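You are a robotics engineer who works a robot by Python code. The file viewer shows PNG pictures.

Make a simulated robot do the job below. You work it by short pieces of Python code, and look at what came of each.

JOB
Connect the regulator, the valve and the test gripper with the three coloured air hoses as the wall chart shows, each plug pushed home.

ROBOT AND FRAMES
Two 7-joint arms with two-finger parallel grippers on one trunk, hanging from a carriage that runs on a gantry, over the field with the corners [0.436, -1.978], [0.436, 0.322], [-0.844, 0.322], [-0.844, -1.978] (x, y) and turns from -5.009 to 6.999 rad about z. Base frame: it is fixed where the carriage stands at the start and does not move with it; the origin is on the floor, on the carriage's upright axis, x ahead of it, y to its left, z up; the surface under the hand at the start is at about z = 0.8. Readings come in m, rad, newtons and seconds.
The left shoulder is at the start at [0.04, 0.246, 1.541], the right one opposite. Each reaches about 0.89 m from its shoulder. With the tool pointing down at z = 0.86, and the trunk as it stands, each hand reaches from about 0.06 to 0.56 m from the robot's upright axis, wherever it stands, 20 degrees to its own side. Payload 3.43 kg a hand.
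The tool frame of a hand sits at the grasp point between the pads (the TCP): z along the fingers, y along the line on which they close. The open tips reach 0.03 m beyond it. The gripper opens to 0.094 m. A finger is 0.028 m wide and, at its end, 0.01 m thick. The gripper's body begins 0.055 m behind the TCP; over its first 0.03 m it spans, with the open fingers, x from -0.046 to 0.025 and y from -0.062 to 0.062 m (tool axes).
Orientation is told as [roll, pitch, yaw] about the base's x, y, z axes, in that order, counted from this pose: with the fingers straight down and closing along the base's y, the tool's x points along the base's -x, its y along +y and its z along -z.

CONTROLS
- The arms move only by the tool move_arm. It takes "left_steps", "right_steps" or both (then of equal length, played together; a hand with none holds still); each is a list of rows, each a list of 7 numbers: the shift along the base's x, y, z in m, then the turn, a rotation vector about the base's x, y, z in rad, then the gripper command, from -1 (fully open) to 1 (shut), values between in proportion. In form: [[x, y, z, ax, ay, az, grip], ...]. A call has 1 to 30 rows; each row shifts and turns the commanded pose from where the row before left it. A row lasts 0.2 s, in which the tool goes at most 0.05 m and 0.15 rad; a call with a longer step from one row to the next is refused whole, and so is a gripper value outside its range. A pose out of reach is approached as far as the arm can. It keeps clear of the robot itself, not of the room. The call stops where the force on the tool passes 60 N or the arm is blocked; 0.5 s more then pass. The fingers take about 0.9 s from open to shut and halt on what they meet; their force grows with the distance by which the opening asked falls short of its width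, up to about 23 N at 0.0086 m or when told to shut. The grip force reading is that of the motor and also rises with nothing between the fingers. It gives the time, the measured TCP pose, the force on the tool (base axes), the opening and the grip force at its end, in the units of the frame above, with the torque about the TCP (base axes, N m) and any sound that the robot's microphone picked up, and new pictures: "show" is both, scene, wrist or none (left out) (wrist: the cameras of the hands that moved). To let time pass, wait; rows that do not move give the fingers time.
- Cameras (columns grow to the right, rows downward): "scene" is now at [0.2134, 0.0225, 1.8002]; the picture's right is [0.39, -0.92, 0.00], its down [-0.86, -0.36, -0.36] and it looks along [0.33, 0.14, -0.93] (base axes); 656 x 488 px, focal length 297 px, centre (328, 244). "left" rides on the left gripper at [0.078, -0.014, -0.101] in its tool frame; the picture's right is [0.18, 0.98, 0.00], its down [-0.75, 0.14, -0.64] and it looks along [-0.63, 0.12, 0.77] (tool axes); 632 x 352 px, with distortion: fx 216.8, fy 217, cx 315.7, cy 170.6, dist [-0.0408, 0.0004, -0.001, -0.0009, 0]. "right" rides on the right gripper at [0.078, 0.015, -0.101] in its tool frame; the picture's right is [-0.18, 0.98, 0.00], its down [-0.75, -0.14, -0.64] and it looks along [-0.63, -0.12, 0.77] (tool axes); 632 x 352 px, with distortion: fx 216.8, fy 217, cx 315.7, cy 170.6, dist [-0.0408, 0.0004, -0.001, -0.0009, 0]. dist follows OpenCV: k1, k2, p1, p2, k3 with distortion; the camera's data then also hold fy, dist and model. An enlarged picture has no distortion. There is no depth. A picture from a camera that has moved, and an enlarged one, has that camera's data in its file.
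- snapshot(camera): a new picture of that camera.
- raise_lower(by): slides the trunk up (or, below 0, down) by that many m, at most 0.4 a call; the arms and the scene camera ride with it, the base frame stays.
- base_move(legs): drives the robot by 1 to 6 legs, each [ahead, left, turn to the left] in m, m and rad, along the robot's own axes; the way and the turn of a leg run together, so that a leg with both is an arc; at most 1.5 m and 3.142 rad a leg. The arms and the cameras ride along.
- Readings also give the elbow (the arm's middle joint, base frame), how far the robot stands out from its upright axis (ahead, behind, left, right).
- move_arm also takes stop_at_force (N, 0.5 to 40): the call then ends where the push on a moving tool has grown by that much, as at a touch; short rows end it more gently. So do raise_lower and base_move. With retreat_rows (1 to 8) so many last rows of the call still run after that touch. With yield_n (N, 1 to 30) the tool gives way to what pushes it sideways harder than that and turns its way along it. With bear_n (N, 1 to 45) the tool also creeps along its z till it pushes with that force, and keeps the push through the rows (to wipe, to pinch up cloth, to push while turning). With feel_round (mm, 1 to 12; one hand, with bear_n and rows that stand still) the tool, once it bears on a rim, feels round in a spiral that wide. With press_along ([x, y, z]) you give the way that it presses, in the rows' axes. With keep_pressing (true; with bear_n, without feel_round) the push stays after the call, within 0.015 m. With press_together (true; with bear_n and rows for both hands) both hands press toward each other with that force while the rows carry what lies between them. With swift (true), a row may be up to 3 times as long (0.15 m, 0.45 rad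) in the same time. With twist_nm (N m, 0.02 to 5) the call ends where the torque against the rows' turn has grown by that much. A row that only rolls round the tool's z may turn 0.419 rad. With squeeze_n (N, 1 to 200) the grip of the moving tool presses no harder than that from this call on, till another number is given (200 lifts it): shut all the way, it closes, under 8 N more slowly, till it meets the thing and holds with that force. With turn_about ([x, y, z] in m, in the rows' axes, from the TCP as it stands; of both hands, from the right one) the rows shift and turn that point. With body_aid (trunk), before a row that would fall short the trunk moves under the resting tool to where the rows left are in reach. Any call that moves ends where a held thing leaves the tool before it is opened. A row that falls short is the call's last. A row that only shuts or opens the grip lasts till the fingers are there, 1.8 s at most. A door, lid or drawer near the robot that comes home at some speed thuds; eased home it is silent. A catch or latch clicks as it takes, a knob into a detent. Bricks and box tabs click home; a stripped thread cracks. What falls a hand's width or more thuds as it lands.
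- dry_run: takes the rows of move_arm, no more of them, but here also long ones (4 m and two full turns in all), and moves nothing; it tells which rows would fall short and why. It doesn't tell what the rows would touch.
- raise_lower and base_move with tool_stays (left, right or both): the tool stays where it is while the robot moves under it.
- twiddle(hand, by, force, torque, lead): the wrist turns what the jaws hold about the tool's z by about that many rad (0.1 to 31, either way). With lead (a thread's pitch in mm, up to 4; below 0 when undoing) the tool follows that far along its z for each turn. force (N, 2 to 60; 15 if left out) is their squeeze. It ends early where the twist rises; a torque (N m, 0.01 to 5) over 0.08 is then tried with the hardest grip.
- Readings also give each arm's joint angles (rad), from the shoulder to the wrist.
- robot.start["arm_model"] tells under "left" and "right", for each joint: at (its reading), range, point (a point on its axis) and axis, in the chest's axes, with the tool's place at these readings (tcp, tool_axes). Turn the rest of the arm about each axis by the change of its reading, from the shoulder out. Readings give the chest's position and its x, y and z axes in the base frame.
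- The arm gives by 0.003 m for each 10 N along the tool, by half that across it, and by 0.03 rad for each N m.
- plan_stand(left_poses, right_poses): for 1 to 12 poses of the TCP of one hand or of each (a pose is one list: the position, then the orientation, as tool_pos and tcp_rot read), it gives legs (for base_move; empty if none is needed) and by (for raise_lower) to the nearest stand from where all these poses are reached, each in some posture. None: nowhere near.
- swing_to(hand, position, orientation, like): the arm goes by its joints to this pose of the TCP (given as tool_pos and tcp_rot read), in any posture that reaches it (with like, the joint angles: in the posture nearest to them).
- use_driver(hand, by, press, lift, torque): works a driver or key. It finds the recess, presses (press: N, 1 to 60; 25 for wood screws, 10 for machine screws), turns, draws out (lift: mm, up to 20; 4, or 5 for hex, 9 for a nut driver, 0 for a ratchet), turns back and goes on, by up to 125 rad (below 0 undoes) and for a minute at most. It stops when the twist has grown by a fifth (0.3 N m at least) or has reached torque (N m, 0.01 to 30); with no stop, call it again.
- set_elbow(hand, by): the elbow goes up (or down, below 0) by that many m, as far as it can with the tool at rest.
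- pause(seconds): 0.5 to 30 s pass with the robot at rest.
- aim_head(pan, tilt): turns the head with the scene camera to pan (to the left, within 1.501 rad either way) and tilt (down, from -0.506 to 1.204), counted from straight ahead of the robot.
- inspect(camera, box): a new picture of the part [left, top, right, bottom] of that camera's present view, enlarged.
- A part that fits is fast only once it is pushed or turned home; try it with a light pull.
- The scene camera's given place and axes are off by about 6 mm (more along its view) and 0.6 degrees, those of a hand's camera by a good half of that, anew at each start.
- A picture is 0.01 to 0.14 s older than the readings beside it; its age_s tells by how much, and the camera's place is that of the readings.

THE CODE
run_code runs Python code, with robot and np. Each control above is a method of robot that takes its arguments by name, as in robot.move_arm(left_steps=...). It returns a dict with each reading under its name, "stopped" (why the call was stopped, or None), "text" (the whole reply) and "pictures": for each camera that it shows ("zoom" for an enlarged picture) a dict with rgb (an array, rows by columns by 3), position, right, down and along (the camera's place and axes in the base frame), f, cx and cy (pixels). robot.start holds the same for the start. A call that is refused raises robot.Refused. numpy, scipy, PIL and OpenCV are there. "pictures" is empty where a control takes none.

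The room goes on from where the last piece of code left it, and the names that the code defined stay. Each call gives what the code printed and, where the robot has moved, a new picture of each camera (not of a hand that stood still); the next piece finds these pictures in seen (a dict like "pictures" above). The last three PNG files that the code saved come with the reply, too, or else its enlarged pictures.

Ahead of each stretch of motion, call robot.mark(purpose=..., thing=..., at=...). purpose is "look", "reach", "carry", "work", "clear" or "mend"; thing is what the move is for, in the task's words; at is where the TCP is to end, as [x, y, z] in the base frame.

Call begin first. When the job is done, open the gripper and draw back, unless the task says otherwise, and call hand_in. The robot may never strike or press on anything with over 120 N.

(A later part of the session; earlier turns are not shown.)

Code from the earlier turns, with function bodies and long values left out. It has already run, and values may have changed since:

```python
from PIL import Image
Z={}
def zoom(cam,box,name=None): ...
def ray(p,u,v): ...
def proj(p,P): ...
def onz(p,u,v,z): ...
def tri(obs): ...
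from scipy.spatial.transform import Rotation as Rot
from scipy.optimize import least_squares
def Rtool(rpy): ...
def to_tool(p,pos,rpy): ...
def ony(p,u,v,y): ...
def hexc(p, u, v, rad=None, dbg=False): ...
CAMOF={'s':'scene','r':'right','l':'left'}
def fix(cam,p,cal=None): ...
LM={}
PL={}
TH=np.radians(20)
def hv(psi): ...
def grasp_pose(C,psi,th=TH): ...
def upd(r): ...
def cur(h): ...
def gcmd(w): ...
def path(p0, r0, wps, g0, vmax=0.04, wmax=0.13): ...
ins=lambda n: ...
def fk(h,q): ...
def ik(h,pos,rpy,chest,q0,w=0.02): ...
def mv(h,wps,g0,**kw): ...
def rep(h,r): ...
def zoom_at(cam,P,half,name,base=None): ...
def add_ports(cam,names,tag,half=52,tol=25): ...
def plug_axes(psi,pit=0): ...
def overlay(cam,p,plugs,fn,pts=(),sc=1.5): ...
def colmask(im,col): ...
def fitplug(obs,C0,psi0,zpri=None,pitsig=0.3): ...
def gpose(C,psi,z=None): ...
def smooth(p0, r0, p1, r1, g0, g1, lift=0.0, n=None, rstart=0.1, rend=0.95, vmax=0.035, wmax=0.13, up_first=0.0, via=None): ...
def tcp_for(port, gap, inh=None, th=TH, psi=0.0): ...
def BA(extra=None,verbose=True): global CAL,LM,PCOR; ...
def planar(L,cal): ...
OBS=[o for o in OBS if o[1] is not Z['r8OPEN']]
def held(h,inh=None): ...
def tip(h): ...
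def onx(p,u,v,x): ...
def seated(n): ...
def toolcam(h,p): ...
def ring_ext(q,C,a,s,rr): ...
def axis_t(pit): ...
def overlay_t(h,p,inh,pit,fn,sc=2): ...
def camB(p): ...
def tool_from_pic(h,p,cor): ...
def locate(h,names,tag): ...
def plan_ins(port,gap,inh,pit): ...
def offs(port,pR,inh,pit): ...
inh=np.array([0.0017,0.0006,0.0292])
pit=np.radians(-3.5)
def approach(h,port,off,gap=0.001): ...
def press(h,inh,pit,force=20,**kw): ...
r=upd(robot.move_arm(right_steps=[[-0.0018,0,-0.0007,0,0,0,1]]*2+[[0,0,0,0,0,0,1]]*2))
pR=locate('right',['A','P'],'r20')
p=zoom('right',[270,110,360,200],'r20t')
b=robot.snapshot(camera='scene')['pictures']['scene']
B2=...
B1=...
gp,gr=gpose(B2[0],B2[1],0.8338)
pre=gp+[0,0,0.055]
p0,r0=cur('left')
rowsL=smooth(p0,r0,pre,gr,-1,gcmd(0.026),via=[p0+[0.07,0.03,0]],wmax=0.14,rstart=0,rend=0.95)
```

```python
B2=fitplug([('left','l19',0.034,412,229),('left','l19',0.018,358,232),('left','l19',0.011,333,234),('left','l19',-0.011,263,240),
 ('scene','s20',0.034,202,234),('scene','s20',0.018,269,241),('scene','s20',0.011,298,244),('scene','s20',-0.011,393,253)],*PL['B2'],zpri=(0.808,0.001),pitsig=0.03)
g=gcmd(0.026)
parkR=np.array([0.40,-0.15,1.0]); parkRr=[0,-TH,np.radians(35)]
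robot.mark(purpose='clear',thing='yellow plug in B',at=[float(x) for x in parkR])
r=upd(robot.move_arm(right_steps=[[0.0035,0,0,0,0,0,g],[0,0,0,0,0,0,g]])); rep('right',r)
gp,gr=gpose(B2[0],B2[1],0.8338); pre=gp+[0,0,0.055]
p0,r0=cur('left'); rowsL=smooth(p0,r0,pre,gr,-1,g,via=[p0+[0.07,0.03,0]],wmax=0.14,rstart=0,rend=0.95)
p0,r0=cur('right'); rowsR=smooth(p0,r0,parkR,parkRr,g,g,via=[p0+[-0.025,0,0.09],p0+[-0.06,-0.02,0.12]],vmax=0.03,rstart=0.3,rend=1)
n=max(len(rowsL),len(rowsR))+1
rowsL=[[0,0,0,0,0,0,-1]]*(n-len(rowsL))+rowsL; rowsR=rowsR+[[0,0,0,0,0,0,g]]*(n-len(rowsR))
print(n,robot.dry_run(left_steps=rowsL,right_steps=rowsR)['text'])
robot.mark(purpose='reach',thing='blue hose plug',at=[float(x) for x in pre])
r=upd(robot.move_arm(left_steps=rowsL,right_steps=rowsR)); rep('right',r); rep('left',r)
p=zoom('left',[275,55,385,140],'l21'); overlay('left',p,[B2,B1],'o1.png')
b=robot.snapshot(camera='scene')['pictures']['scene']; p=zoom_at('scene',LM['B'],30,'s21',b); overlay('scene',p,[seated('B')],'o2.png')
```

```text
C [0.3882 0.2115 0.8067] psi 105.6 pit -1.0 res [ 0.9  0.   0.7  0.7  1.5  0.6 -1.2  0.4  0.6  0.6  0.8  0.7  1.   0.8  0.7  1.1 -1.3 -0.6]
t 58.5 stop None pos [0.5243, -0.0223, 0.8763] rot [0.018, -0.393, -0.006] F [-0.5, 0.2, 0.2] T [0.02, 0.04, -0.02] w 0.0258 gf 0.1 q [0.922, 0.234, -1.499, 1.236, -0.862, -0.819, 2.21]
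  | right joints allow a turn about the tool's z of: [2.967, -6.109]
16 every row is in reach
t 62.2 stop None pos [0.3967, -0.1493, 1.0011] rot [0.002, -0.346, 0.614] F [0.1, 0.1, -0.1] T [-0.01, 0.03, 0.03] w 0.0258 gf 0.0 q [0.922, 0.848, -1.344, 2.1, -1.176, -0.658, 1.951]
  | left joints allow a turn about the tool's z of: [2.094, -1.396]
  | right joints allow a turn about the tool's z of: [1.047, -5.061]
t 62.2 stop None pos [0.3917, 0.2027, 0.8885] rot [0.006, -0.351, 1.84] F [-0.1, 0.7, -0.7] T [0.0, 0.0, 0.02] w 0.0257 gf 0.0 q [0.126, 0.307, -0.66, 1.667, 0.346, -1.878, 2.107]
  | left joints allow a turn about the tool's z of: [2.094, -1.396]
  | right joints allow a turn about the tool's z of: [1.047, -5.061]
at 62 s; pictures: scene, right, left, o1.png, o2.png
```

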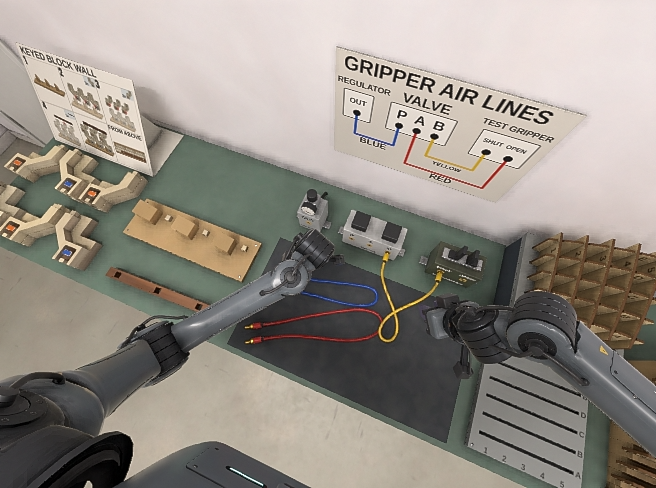

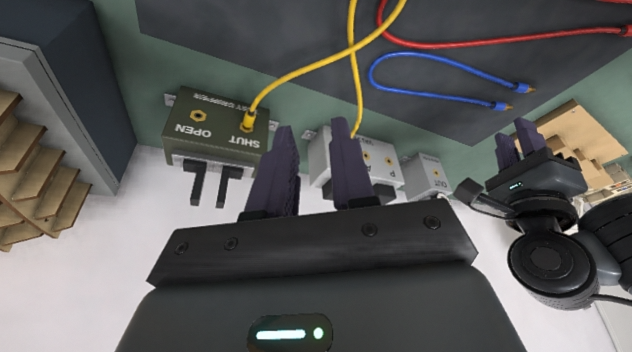

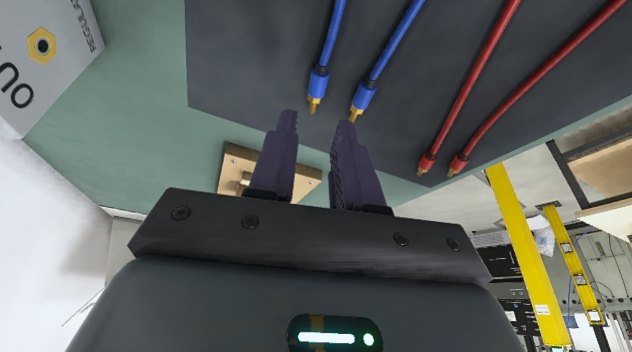

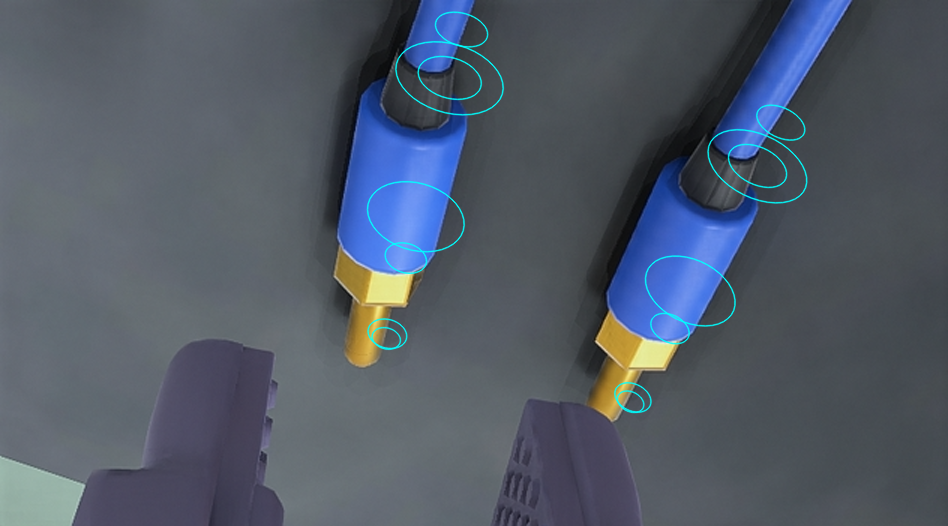

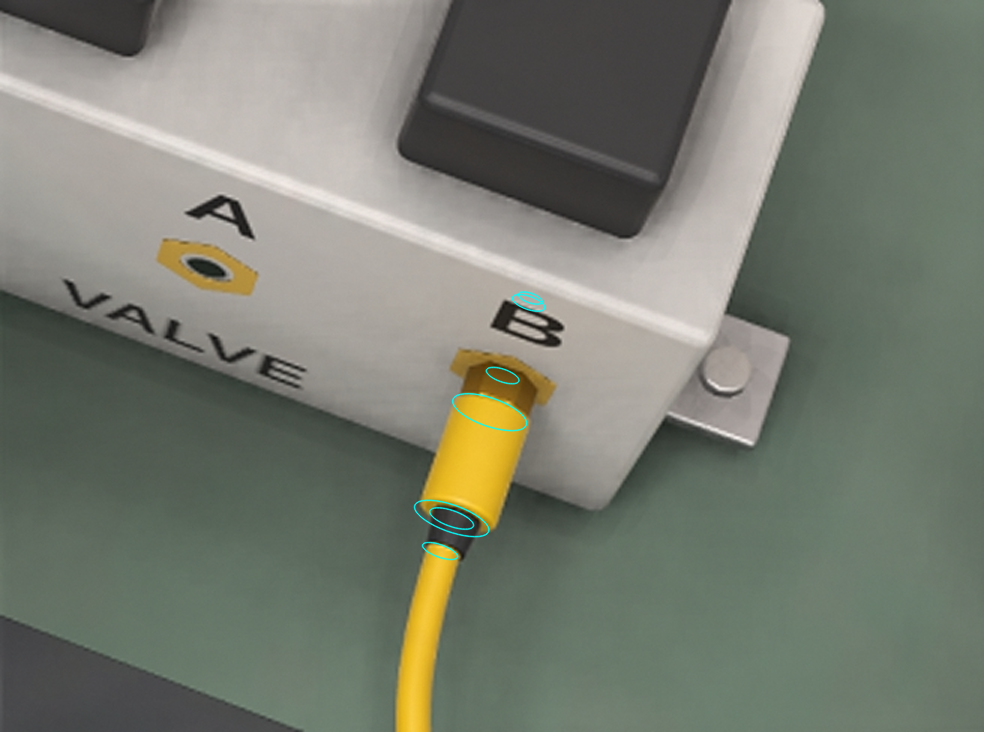

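```python
add_ports('left',['OUT'],'l21',tol=120)
add_ports('right',['OPEN','OUT','P'],'r21',tol=40)
zoom('left',[160,85,220,125],'l21m'); zoom('right',[475,70,555,125],'r21b'); 
b=robot.snapshot(camera='scene')['pictures']['scene']; zoom('scene',[235,305,295,350],'s21r')
for i,k in enumerate(['l21m','r21b','s21r']): Image.fromarray(Z[k]['rgb']).save(f'o{i}.png')
```

```text
OUT pred 301.4 187.2 found 284.0 217.8 23199.5
OPEN pred 324.8 181.1 found 328.9 181.8 5018.5
OUT pred 310.9 175.7 found 316.5 174.0 1086.5
P pred 318.1 178.4 found 323.1 177.1 1636.5
at 62 s; pictures: o0.png, o1.png, o2.png
```

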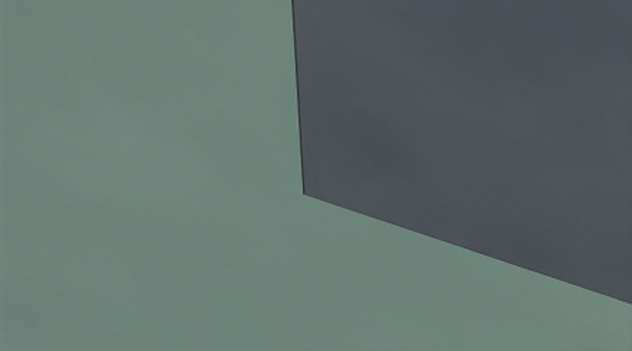

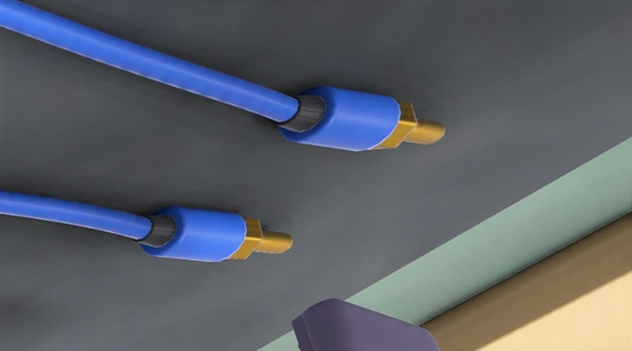

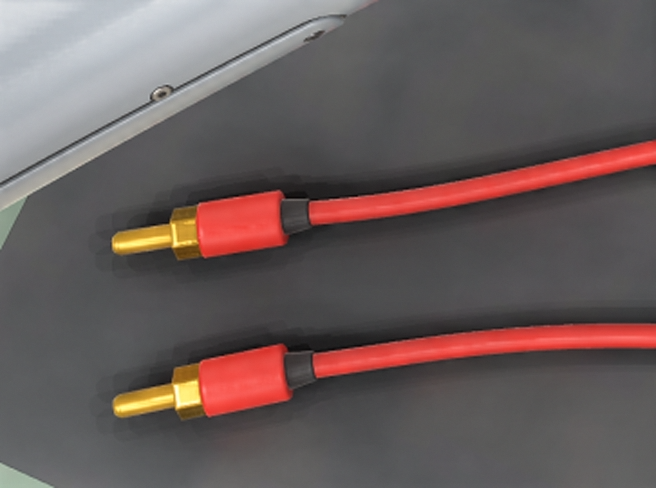

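```python
def addobs(n,lst,sg=0.3):
    for pn,u,v in lst: OBS.append((CAMOF[pn[0]],Z[pn],n,u,v,sg))
addobs('matc',[('l21m',303.5,194),('s3OUT',155,340),('l_reg',610,112),('s_reg',53,420)],0.2)
addobs('B2t',[('l19',403,229.5),('s20',212,235),('l21',242,234),('r21b',285,241.5)])
addobs('B2b',[('l19',263,240),('s20',393,253),('l21',275,71.5),('r21b',162,232)],0.4)
addobs('B1t',[('l19',418,109),('l21',403.5,269),('r21b',435,132)],0.4)
BA(planar,3); print(LM['matc'],LM['B2t'],LM['B2b'],LM['B1t'])
def pcor(p,cam): return PCOR.get((cam,tuple(np.round(p['position'],5))),np.zeros(6))
d=LM['B2t']-LM['B2b']; L=np.linalg.norm(d); B2=(LM['B2b']+d/L*0.011,np.arctan2(d[1],d[0]),np.arcsin(d[2]/L)); print(L,B2[0],np.degrees(B2[1:]))
pl,Rl=tool_from_pic('left',Z['l21'],pcor(Z['l21'],'left')); print(pl,cur('left')[0])
overlay('left',Z['l21'],[B2],'o1.png')
```

```text
rms 0.31358153283175394
scene [ 0.09 -0.21  0.78] [-0.2 -2.   2.3]
left [-0.24  0.   -0.22] [ 1.6 -0.6  4.1]
right [-0.16 -0.   -0.14] [ 1.1 -1.8 -1.6]
   scene [0.213 0.022 1.8  ] [-0.1  0.1  0.2  0.   0.  -0. ]
   right [ 0.48  -0.116  1.229] [-0.5 -1.7 -0.1 -0.8  0.2 -0.3]
   left [0.197 0.151 1.226] [-0.6 -1.6 -1.6 -0.4  0.1  0.1]
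   right [ 0.425 -0.11   0.962] [ 0.7  1.5  0.1  0.1 -0.   0.6]
   scene [0.214 0.023 1.67 ] [ 0.1  0.1 -0.   0.  -0.   0. ]
   right [ 0.426 -0.11   0.906] [ 0.1 -0.5  0.5 -0.1 -0.1  0. ]
   right [ 0.384 -0.006  0.938] [-0.3  1.3  0.4  0.9  0.1 -0.5]
   right [ 0.386 -0.06   0.94 ] [-0.3  0.9 -1.1 -0.1  0.1  0.2]
   right [ 0.388 -0.161  0.937] [ 0.7 -0.9 -0.4 -0.5 -0.3  0.2]
   right [ 0.398 -0.137  0.975] [ 1.2  0.6 -0.1  0.1 -0.4 -0.2]
   right [ 0.382 -0.007  0.935] [-1.3 -0.3  0.4 -0.1  0.6  0.1]
   right [ 0.382 -0.006  0.935] [-1.2 -0.1  0.8 -0.   0.6  0.1]
   right [ 0.382 -0.006  0.936] [-0.1  0.3 -0.1  0.1  0.   0.1]
   right [ 0.395 -0.005  0.936] [-1.1  0.1  1.  -0.2  0.6 -0.2]
   right [ 0.395 -0.005  0.936] [-1.1 -0.6 -1.1 -0.1  0.4 -0.1]
   right [ 0.408 -0.008  0.942] [ 1.5  0.5 -1.   0.2 -0.9 -0.1]
   right [ 0.412 -0.009  0.944] [ 1.  -0.1 -0.8 -0.1 -0.5 -0.1]
   right [ 0.416 -0.01   0.944] [ 0.1  2.1  0.1  0.9  0.  -0.4]
   right [ 0.413 -0.008  0.942] [-0.4 -1.4 -0.5 -0.  -0.   0.9]
   right [ 0.414 -0.009  0.941] [ 1.3  0.5  0.   0.4 -0.7 -0. ]
   left [0.435 0.104 0.959] [ 1.2  0.9  0.6  0.3 -0.5 -0. ]
   right [ 0.3   -0.199  1.069] [-0.5 -2.6  1.3 -0.3  0.   0.1]
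   left [0.197 0.15  1.096] [-1.4  0.6  0.2  0.1  0.3 -0. ]
   scene [0.214 0.023 1.669] [ 0.  -0.3  0.  -0.  -0.  -0. ]
A [0.5514 0.0364 0.8486] [0.4 0.4 0.9] [0.1, 0.2, 0.3, 0.1, 0.7, 0.2, 0.4, 0.6, 0.3, 0.2, 0.3, 0.6, 0.3, 0.1, 0.1, 0.9, 0.6]
B [ 0.5513 -0.0197  0.8486] [0.4 0.4 0.9] [0.1, 0.8, 0.3, 0.5, 0.2, 0.5, 0.1]
OPEN [ 0.5511 -0.2413  0.8485] [0.5 0.5 0.9] [0.4, 0.2, 0.1, 0.2, 0.3, 0.1, 0.1, 0.0, 0.2, 0.2]
OUT [0.5517 0.2318 0.8485] [0.6 0.5 0.9] [0.6, 0.4, 0.2, 0.5, 0.7, 0.0, 0.3]
P [0.5514 0.0925 0.8486] [0.4 0.4 0.9] [0.1, 0.3, 0.2, 0.1, 0.4, 0.3, 0.0, 0.4, 0.2, 0.6, 0.4, 0.2, 0.2, 0.9, 0.3, 0.4]
SHUT [ 0.5512 -0.1771  0.8485] [0.4 0.5 0.9] [0.2, 0.3, 0.2, 0.2, 0.1]
[0.4909 0.307  0.7991] [0.3796 0.2442 0.8064] [0.3916 0.204  0.8059] [0.3408 0.2363 0.8061]
0.0420118114621191 [0.3885 0.2145 0.806 ] [106.6046   0.6915]
[0.3921 0.2038 0.8903] [0.3917 0.2027 0.8885]
at 62 s; pictures: o1.png
```

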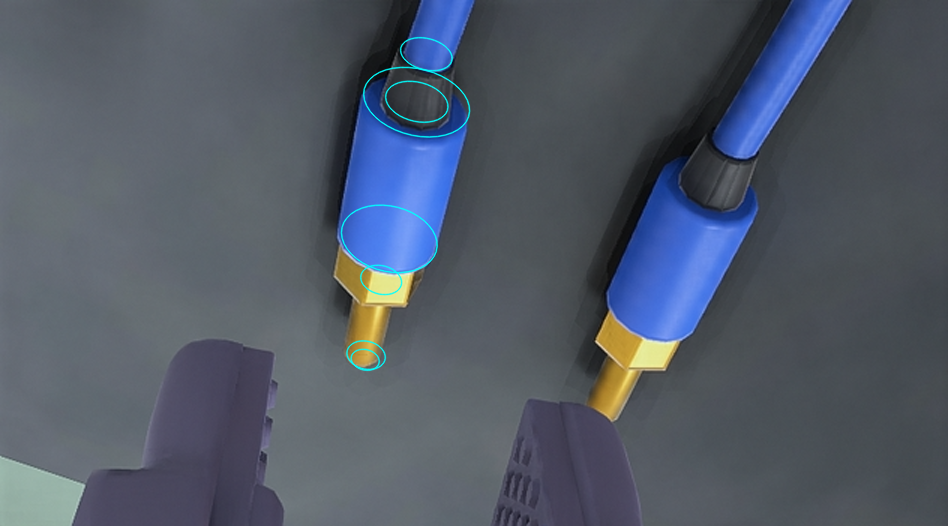

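```python
FW=0.0095
gp,gr=gpose(B2[0],B2[1],0.8322)
robot.mark(purpose='reach',thing='blue hose plug',at=[float(x) for x in gp])
p0=(pl+cur('left')[0])/2; r0=cur('left')[1]
rows=path(p0,r0,[(gp+[0,0,0.012],gr,g,0.025),(gp,gr,g,0.006)],g)
r=upd(robot.move_arm(left_steps=rows)); rep('left',r)
p=zoom('left',[255,85,385,185],'l22_open'); overlay('left',p,[B2],'o1.png',sc=1.5)
pp,rp=cur('left'); print('in tool',Rtool(rp).T@(B2[0]-pp))
```

```text
t 63.5 stop None pos [0.391, 0.2054, 0.833] rot [-0.002, -0.344, 1.863] F [-0.1, 0.5, 2.6] T [0.0, 0.04, -0.01] w 0.0258 gf 0.4 q [0.108, 0.253, -0.646, 1.501, 0.361, -1.716, 2.1]
  | left joints allow a turn about the tool's z of: [6.283, -1.745]
in tool [ 0.0002 -0.0001  0.0286]
at 63 s; pictures: scene, left, o1.png
```

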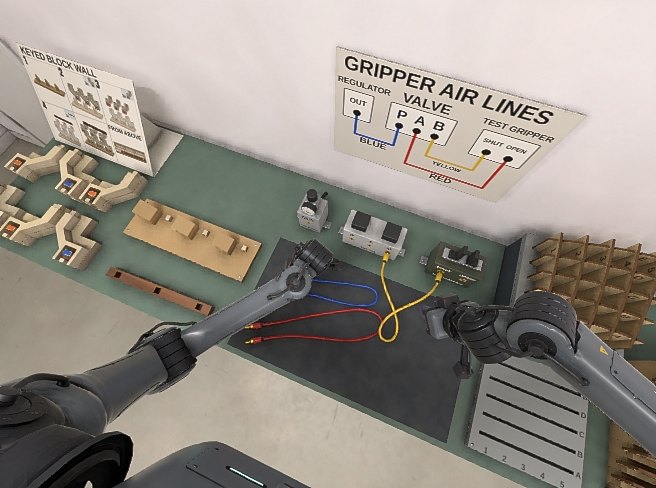

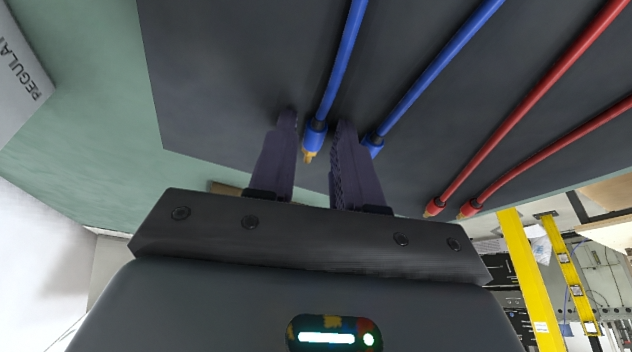

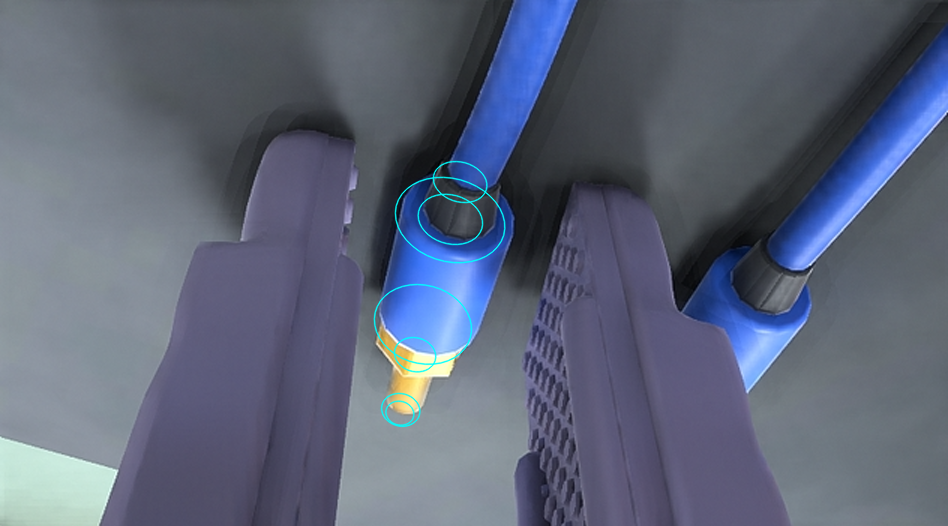

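```python
r=upd(robot.move_arm(left_steps=[[0,0,0,0,0,0,1]])); rep('left',r)
p=zoom('left',[265,100,365,190],'l22_shut')
# in-hand pose from the open picture: back ring centre, front ring centre, tip centre; height from the mat
def fit_inhand(h,pn,pts_,zt,zsig=0.0005):
    q=fix(h,toolcam(h,Z[pn])); p=Z[pn]
    def f(x):
        a=Rot.from_rotvec(x[4]*np.array([np.sin(TH),0,np.cos(TH)])).apply(axis_t(x[3])); r=[]
        for s,u,v in pts_: r+=list((proj(q,x[:3]+a*s)-[u,v])*216.8/p['f']/0.4)
        r.append((x[:3]@np.array([np.sin(TH),0,np.cos(TH)])-zt)/zsig); r.append((x[3]+0.035)/0.03)
        return np.array(r)
    s=least_squares(f,[0,0,0.028,0,0],x_scale=[1e-3]*3+[.02,.02]); print('inh',s.x[:3],'pit,yaw',np.degrees(s.x[3:]),'res',s.fun.round(1)); return s.x[:3],s.x[3]
inh,pit=fit_inhand('left','l22_open',[(-0.011,458/1.5,219/1.5),(0.0105,425/1.5,317/1.5),(0.0315,404/1.5,398/1.5)],0.0266)
overlay_t('left',Z['l22_open'],inh,pit,'o1.png'); overlay_t('left',Z['l22_shut'],inh,pit,'o2.png')
```

```text
t 64.4 stop None pos [0.3909, 0.2051, 0.833] rot [-0.002, -0.343, 1.86] F [-0.6, 0.2, 3.1] T [-0.02, 0.1, 0.03] w 0.013 gf 22.8 q [0.108, 0.251, -0.642, 1.499, 0.361, -1.717, 2.098]
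  | left joints allow a turn about the tool's z of: [6.283, -1.745]
inh [0.0011 0.0006 0.0279] pit,yaw [-1.4449  0.9438] res [-0.3 -0.4  0.8  1.  -0.4 -0.7 -0.   0.3]
at 64 s; pictures: scene, left, o1.png, o2.png
```

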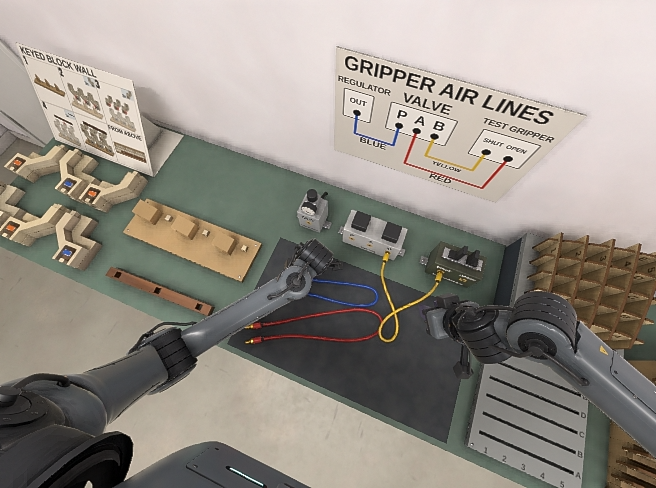

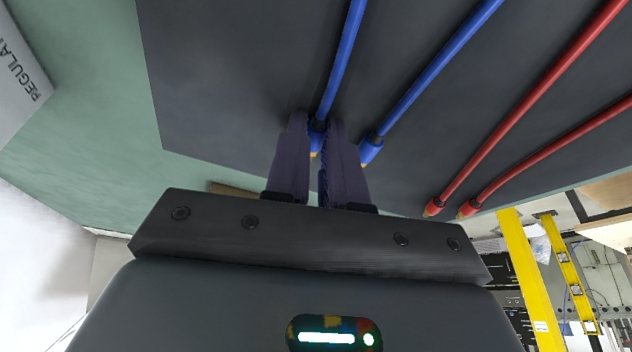

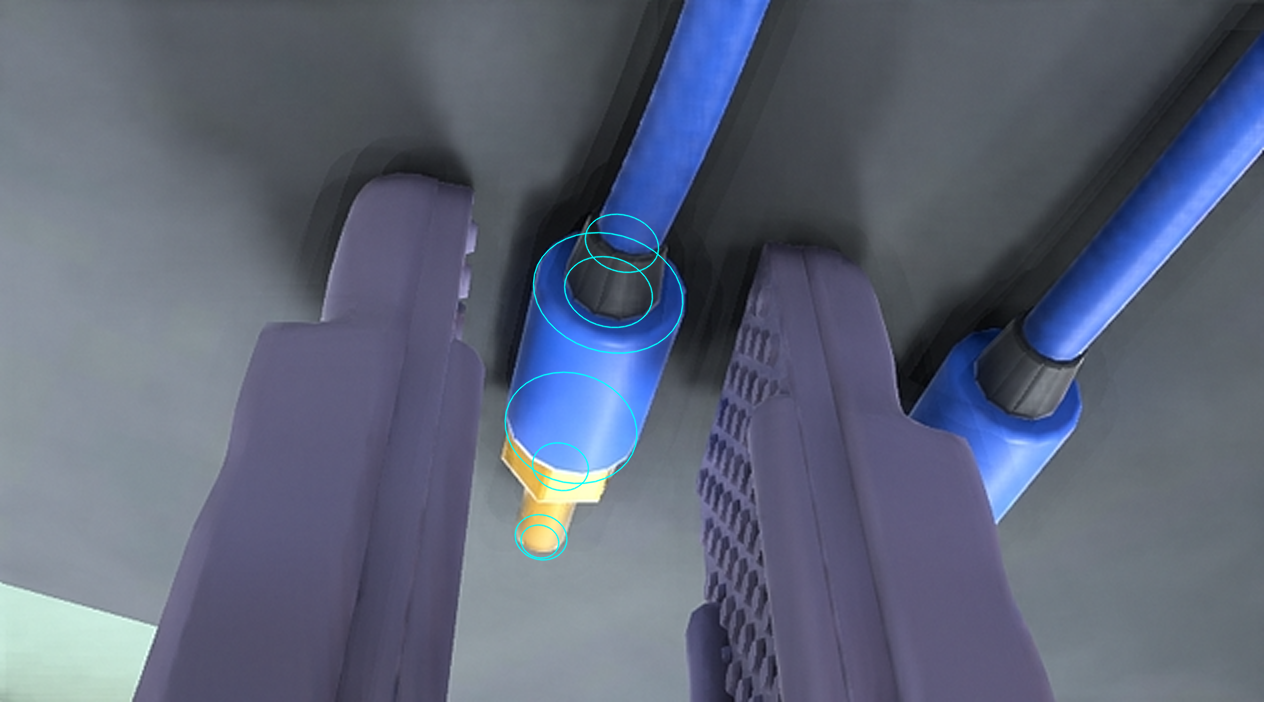

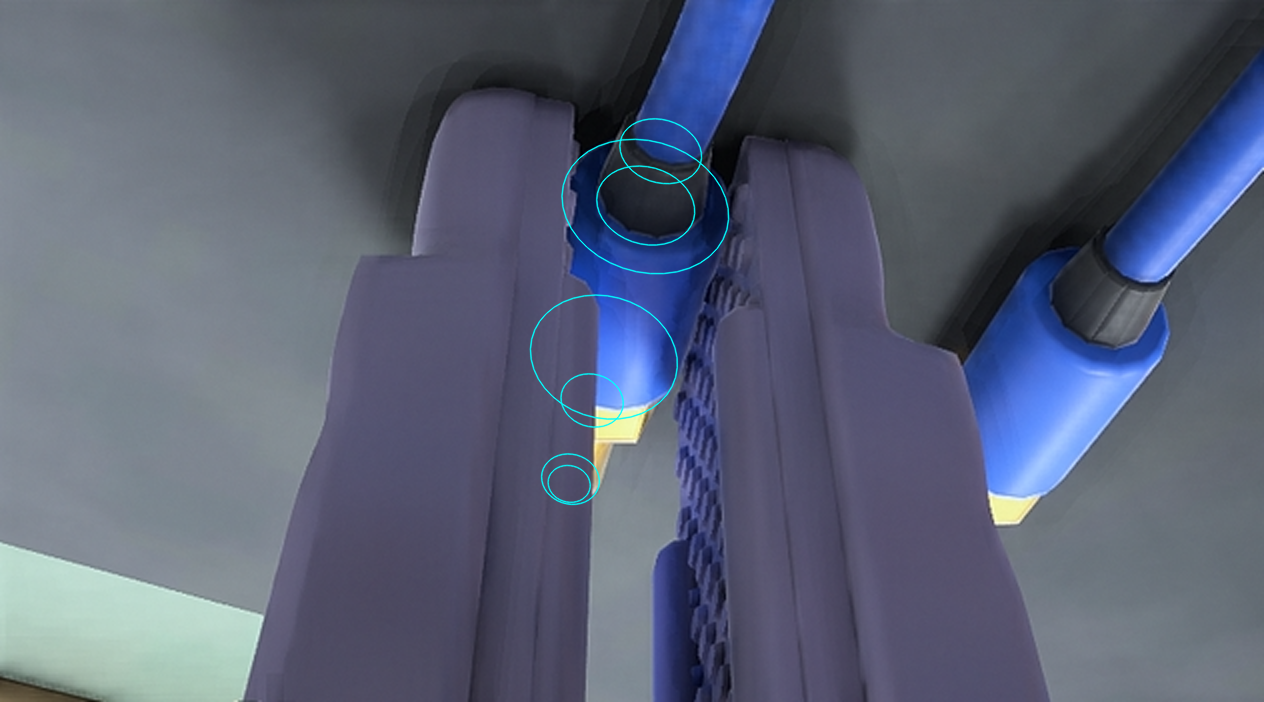

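```python
inh=np.array([0.0015,0.0009,0.0282]); pit=np.radians(-1.7)
p0,r0=cur('left'); p1,r1=plan_ins('P',0.012,inh,pit); print(p1,r1)
rows=smooth(p0,r0,p1,r1,1,1,via=[p0+[0.005,0,0.07],np.array([0.44,0.17,0.885]),p1+[-0.03,0.01,0.003]],vmax=0.03,wmax=0.14,rstart=0.05,rend=0.9)
print(len(rows),robot.dry_run(left_steps=rows)['text'])
robot.mark(purpose='carry',thing='blue plug to valve port P',at=[float(x) for x in p1])
r=upd(robot.move_arm(left_steps=rows)); rep('left',r)
pR=locate('left',['A','OUT','OPEN'],'l23'); offs('P',pR,inh,pit)
p=zoom('left',[265,100,365,190],'l23t'); overlay_t('left',p,inh,pit,'o1.png')
b=robot.snapshot(camera='right')['pictures']['right']; p=zoom_at('right',LM['P']-[0.025,0,0],30,'r23',b)
a=pR[1]@axis_t(pit); overlay('right',p,[(pR[0]+pR[1]@inh,np.arctan2(a[1],a[0]),np.arcsin(a[2]))],'o2.png',[LM['P'],LM['A']])
```

```text
[0.4964 0.0916 0.8753] [ 0.     -0.3787  0.    ]
16 every row is in reach
t 68.1 stop None pos [0.4969, 0.0903, 0.8745] rot [-0.006, -0.382, 0.01] F [0.1, -0.8, 0.2] T [-0.03, 0.02, 0.0] w 0.013 gf 23.3 q [0.288, 0.279, -0.709, 1.508, -0.45, -1.22, 1.176]
  | left joints allow a turn about the tool's z of: [5.934, -2.618]
A pred 324.1 181.4 found 335.0 169.9 13652.0
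OUT pred 311.4 175.8 found 324.1 168.6 8595.0
OPEN none
cor [-2.2 -3.1 -1.7 -1.   1.   0.4] res [-0.1  0.4 -0.2 -0.1]
tool [0.4966 0.089  0.8759] tip-port [-11.6  -2.6   0.7] axis [1.     0.0058 0.0048]
at 68 s; pictures: scene, left, o1.png, o2.png
```

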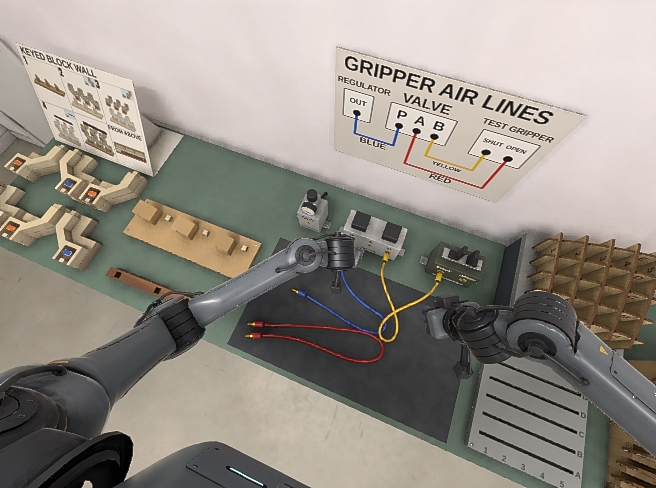

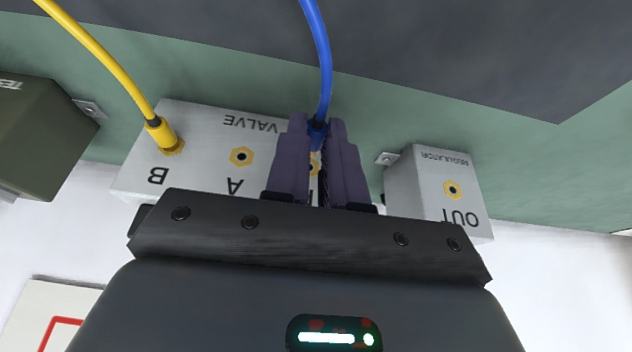

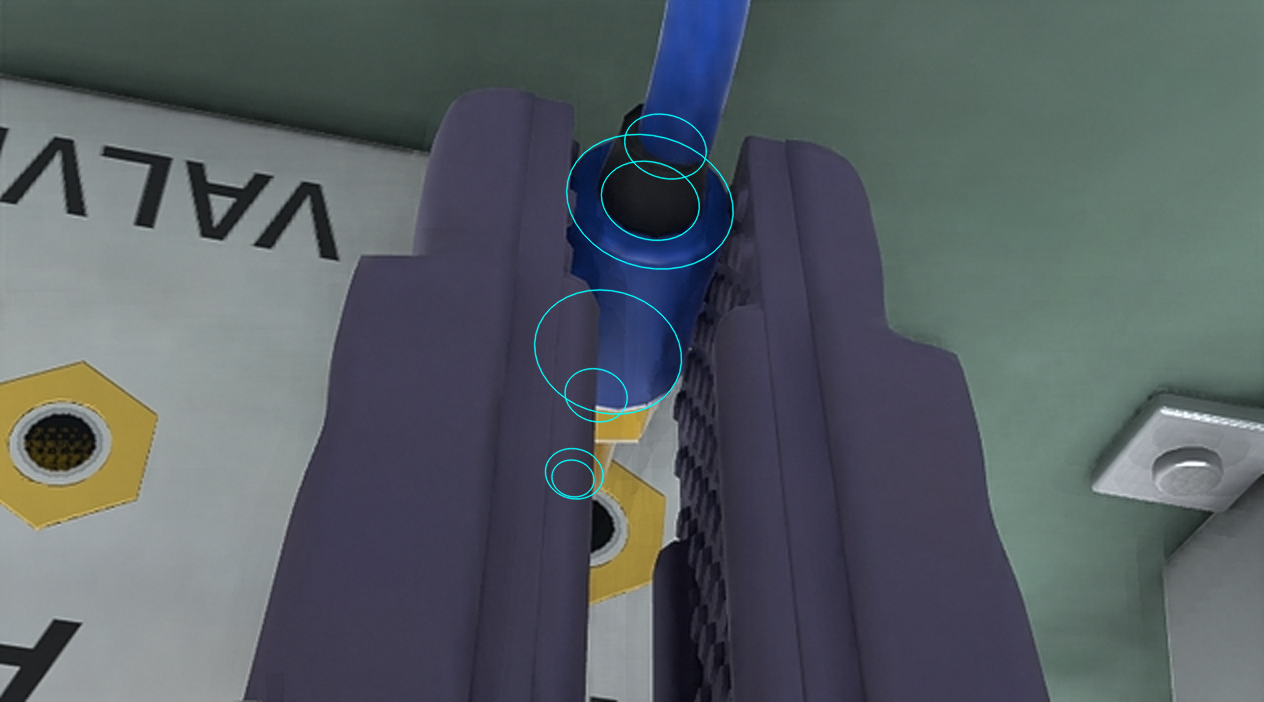

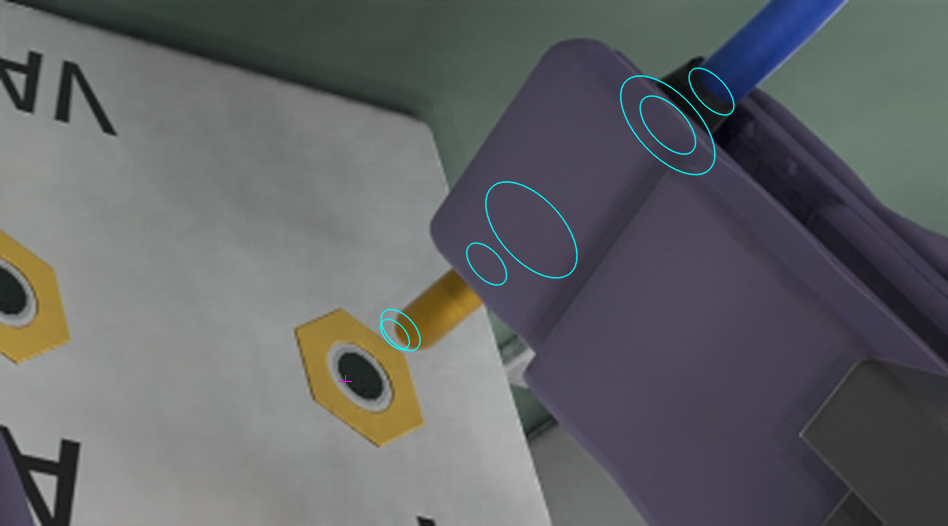

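```python
def enter(h,port,off,thing,yaw=0,depth=0.007):
    d=-off; d0=d[0]-0.002
    robot.mark(purpose='work',thing=thing,at=[float(x) for x in cur(h)[0]-off+[0.016,0,0]])
    rows=[[d0*.4,d[1]*.7,d[2]*.7,0,0,yaw,1],[d0*.35,d[1]*.3,d[2]*.3,0,0,0,1],[d0*.25,0,0,0,0,0,1]]+[[(depth+0.002)/4,0,0,0,0,0,1]]*4
    r=upd(robot.move_arm(**{h+'_steps':[[float(x) for x in w] for w in rows]},stop_at_force=8)); rep(h,r); return r
off,a=offs('P',pR,inh,pit)
r=enter('left','P',off,'push blue plug home in P')
pR=locate('left',['A','OUT'],'l24'); off,a=offs('P',pR,inh,pit)
p=zoom('left',[265,100,365,190],'l24t'); overlay_t('left',p,inh,pit,'o1.png')
b=robot.snapshot(camera='right')['pictures']['right']; p=zoom_at('right',LM['P']-[0.025,0,0],30,'r24',b); Image.fromarray(p['rgb']).save('o2.png')
```

```text
tool [0.4966 0.089  0.8759] tip-port [-11.6  -2.6   0.7] axis [1.     0.0058 0.0048]
t 70.3 stop stopped in row 7 (left hand): the force on the tool changed by as much as was asked; the commanded pose now lies on the row's line, as far along as the tool got pos [0.5129, 0.0925, 0.874] rot [-0.005, -0.379, 0.008] F [-3.4, 0.0, 1.0] T [-0.02, -0.01, 0.0] w 0.013 gf 22.5 q [0.319, 0.258, -0.691, 1.45, -0.459, -1.201, 1.155]
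  | left joints allow a turn about the tool's z of: [5.934, -2.443]
  | stopped in row 7 (left hand): the force on the tool changed by as much as was asked; the commanded pose now lies on the row's line, as far along as the tool got
A pred 321.0 182.4 found 321.9 176.1 15810.5
OUT pred 310.4 177.3 found 319.9 173.2 9561.5
cor [-1.  -1.7  0.  -0.2  0.5  1. ] res [ 0.2  0.1 -0.3  0. ]
tool [0.5132 0.0914 0.8747] tip-port [ 4.8 -0.2 -0.5] axis [1.     0.0055 0.0023]
at 70 s; pictures: scene, left, o1.png, o2.png
```

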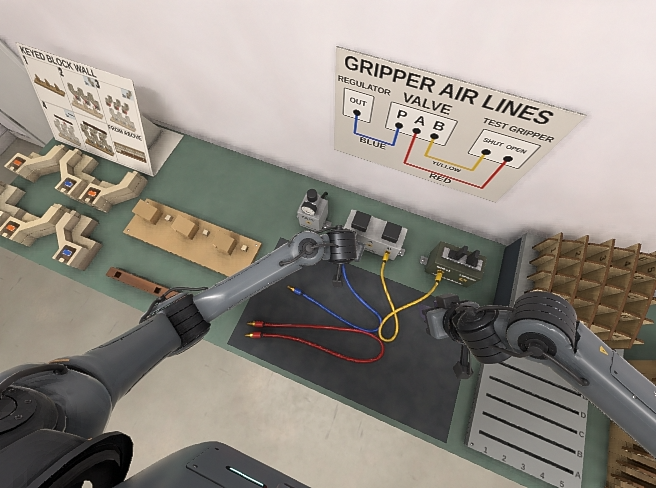

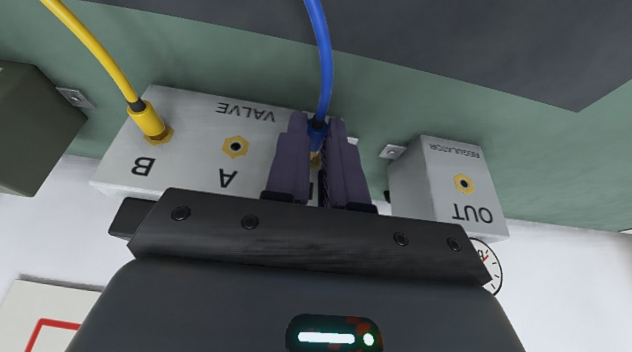

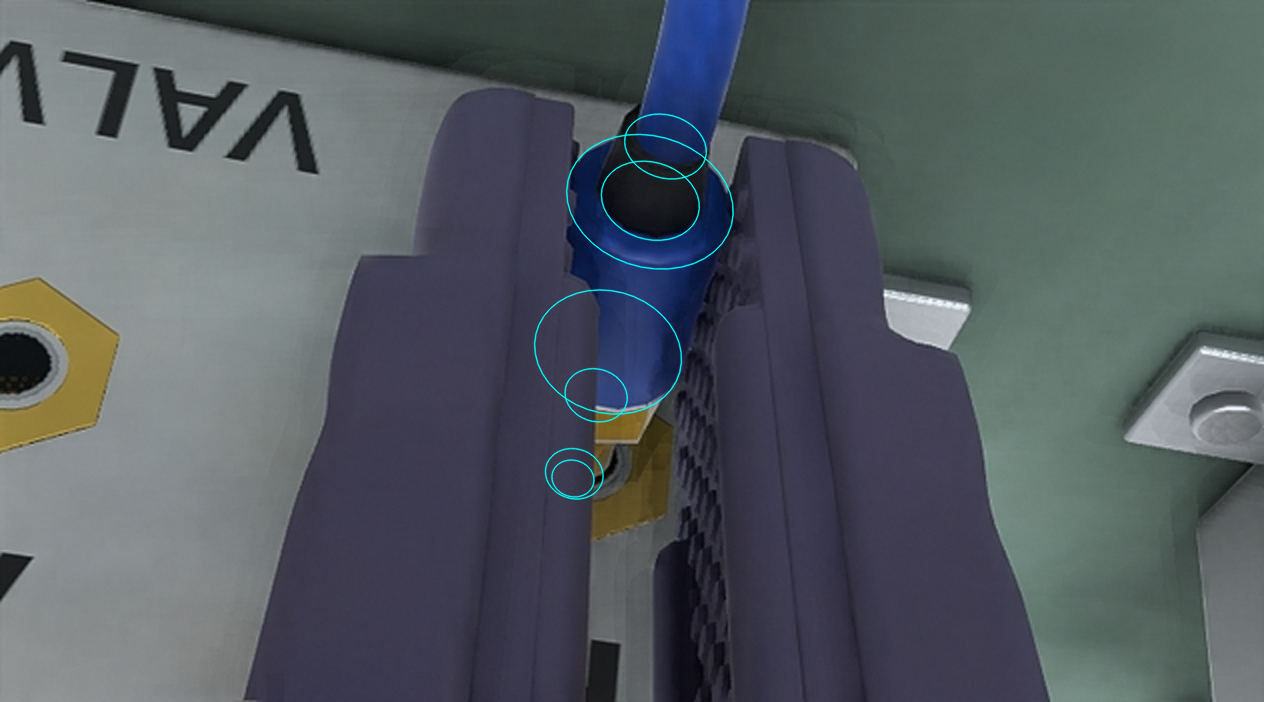

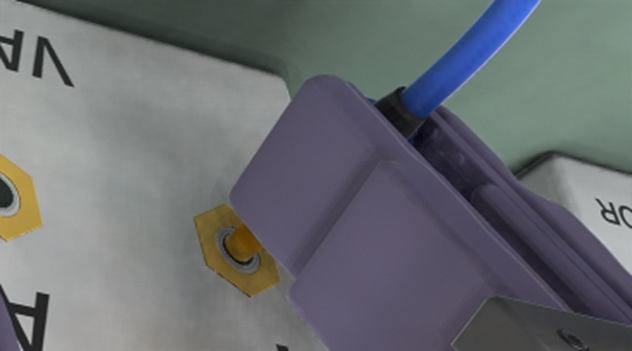

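```python
def push(h,dist,dz=0.0028,n=8,f=22):
    r=upd(robot.move_arm(**{h+'_steps':[[dist/n,0,dz/n,0,0,0,1]]*n+[[0,0,0,0,0,0,1]]},stop_at_force=f)); rep(h,r); return r
r=push('left',0.0225)
pR=locate('left',['A','OUT'],'l25'); off,a=offs('P',pR,inh,pit)
p=zoom('left',[265,100,365,190],'l25t'); overlay_t('left',p,inh,pit,'o1.png')
b=robot.snapshot(camera='right')['pictures']['right']; p=zoom_at('right',LM['P']-[0.025,0,0],30,'r25',b); Image.fromarray(p['rgb']).save('o2.png')
```

```text
t 72.6 stop stopped in row 9 (left hand): the force on the tool changed by as much as was asked; the commanded pose now lies on the row's line, as far along as the tool got pos [0.5216, 0.0924, 0.8723] rot [0.006, -0.346, -0.003] F [-5.9, 0.3, -1.1] T [0.0, 0.29, 0.01] w 0.013 gf 23.3 q [0.342, 0.218, -0.648, 1.393, -0.501, -1.218, 1.133]
  | left joints allow a turn about the tool's z of: [5.934, -2.443]
  | stopped in row 9 (left hand): the force on the tool changed by as much as was asked; the commanded pose now lies on the row's line, as far along as the tool got
A pred 324.2 181.6 found 331.4 179.1 16956.0
OUT pred 310.3 179.2 found 328.3 179.4 10018.5
cor [-0.1 -3.4 -0.6 -0.8  0.1  1.2] res [ 0.1  0.1 -0.4 -0.1]
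tool [0.5224 0.0915 0.874 ] tip-port [13.2 -0.2 -2.7] axis [ 0.9995 -0.0023 -0.0325]
at 73 s; pictures: scene, left, o1.png, o2.png
```

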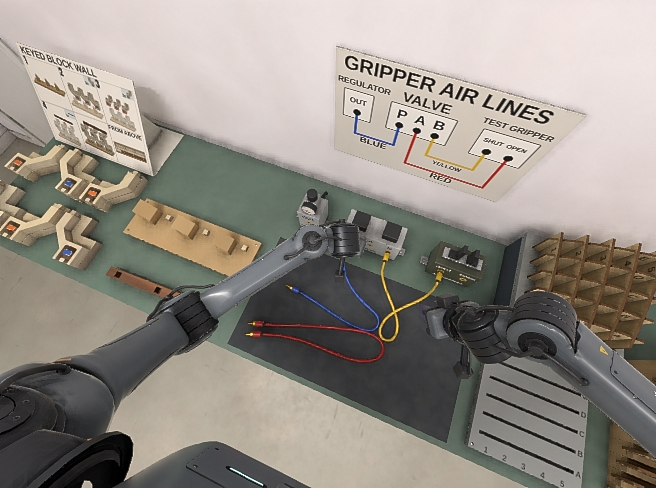

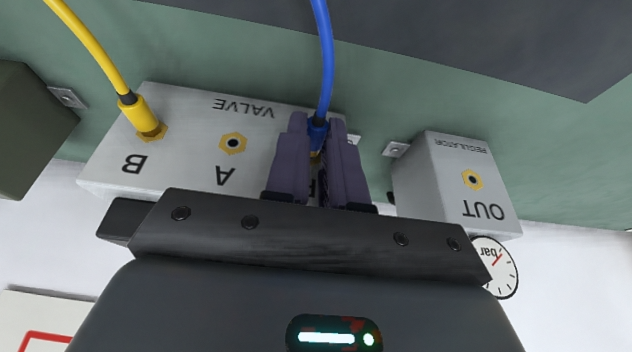

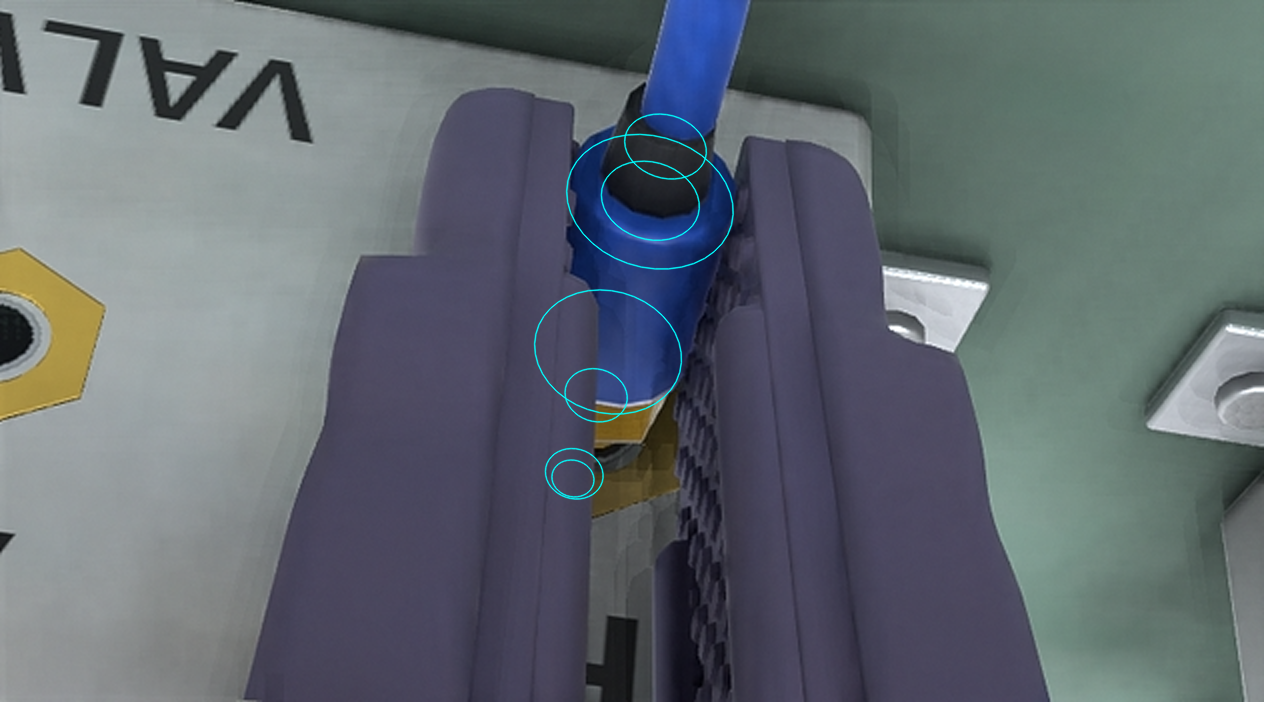

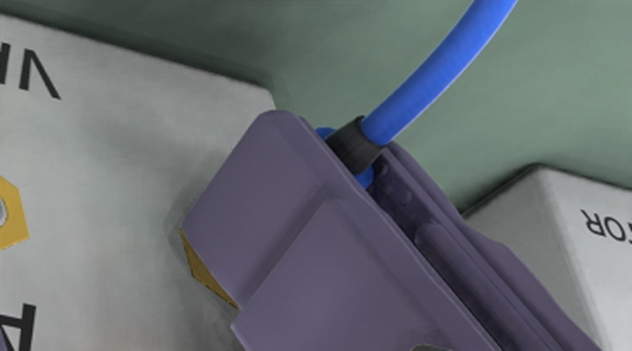

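```python
def ring_low(q,C,a,s,rr): return ring_ext(q,C,a,s,rr)
def refit(h,pn_ref,ref,pn,now,inh0,pit0,extra=None):
    # ref/now: image v of collar base arc, barrel front edge, nut front edge (picture px)
    feats=[(-0.011,0.004),(0.0105,0.0068),(0.018,0.0066)]
    def vs(pn,inh,pit):
        q=fix(h,toolcam(h,Z[pn])); return np.array([ring_ext(q,inh,axis_t(pit),s,rr)[1] for s,rr in feats])
    bias=np.array(ref)-vs(pn_ref,inh0,pit0)
    fw=axis_t(0); dn=np.array([np.sin(TH),0,np.cos(TH)])
    def f(x):
        r=list((vs(pn,inh0+x[0]*fw+x[1]*dn,pit0+x[2])+bias-now)/0.7)+[x[0]/0.003,x[1]/0.001]
        if extra: r+=extra(inh0+x[0]*fw+x[1]*dn,pit0+x[2])
        return np.array(r)
    s=least_squares(f,[0,0,0],x_scale=[1e-3,1e-3,.02],diff_step=None); print('fwd,down mm',s.x[:2]*1e3,'dpit',np.degrees(s.x[2]),s.fun.round(1))
    return inh0+s.x[0]*fw+s.x[1]*dn,pit0+s.x[2]
inh2,pit2=refit('left','l24t',np.array([238,409,442])/2,'l25t',np.array([217,405,442])/2,inh,pit)
off,a=offs('P',pR,inh2,pit2)
overlay('right',Z['r25'],[(pR[0]+pR[1]@inh2,np.arctan2(a[1],a[0]),np.arcsin(a[2]))],'o2.png',[LM['P'],LM['A']])
```

```text
fwd,down mm [-1.2705  0.074 ] dpit 3.9882991528802445 [ 0.2 -0.6  0.4 -0.4  0.1]
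tool [0.5224 0.0915 0.874 ] tip-port [11.9 -0.2 -0.4] axis [ 0.9993 -0.0024  0.0371]
at 73 s; pictures: o2.png
```

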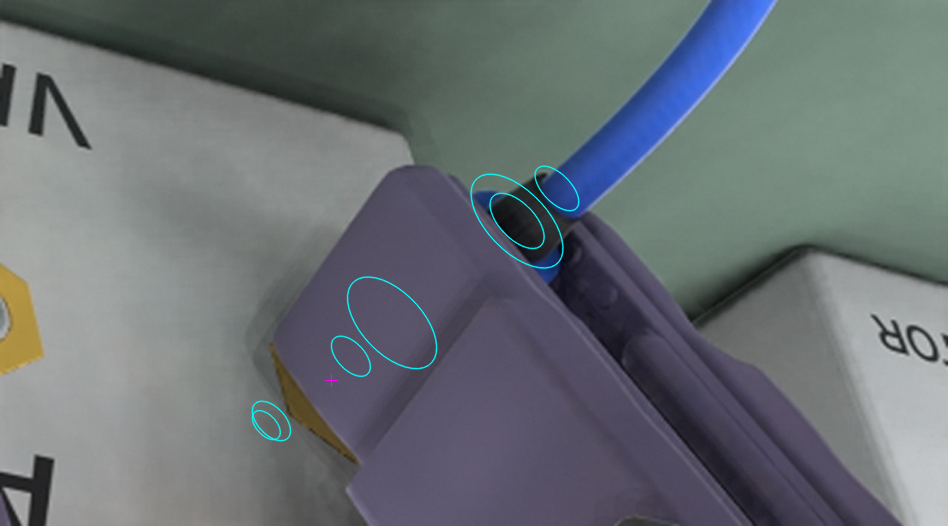

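```python
inh,pit=inh2,pit2
rows=[[0.0008,0,0.0022,0,0,0,1]]+[[0.002,0,0.00072,0,0,0,1]]*6+[[0,0,0,0,0,0,1]]*2
r=upd(robot.move_arm(left_steps=rows,stop_at_force=26)); rep('left',r)
pR=locate('left',['A','OUT'],'l26'); off,a=offs('P',pR,inh,pit)
p=zoom('left',[265,100,365,190],'l26t'); overlay_t('left',p,inh,pit,'o1.png')
b=robot.snapshot(camera='right')['pictures']['right']; p=zoom_at('right',LM['P']-[0.025,0,0],30,'r26',b); Image.fromarray(p['rgb']).save('o2.png')
```

```text
t 74.5 stop None pos [0.528, 0.0923, 0.8753] rot [0.008, -0.333, -0.005] F [-17.2, 1.1, -4.9] T [-0.03, 0.62, 0.05] w 0.013 gf 22.9 q [0.361, 0.197, -0.625, 1.361, -0.522, -1.229, 1.117]
  | left joints allow a turn about the tool's z of: [5.934, -2.443]
  | heard: snap
A pred 325.9 181.7 found 332.9 172.8 17361.0
OUT pred 312.8 178.7 found 329.3 173.9 10112.5
cor [-1.2 -3.  -1.  -0.7  0.7  1.1] res [ 0.1  0.2 -0.3 -0.1]
tool [0.5277 0.0914 0.8754] tip-port [16.9 -0.2  0.6] axis [ 0.9996 -0.0046  0.0265]
at 75 s; pictures: scene, left, o1.png, o2.png
```

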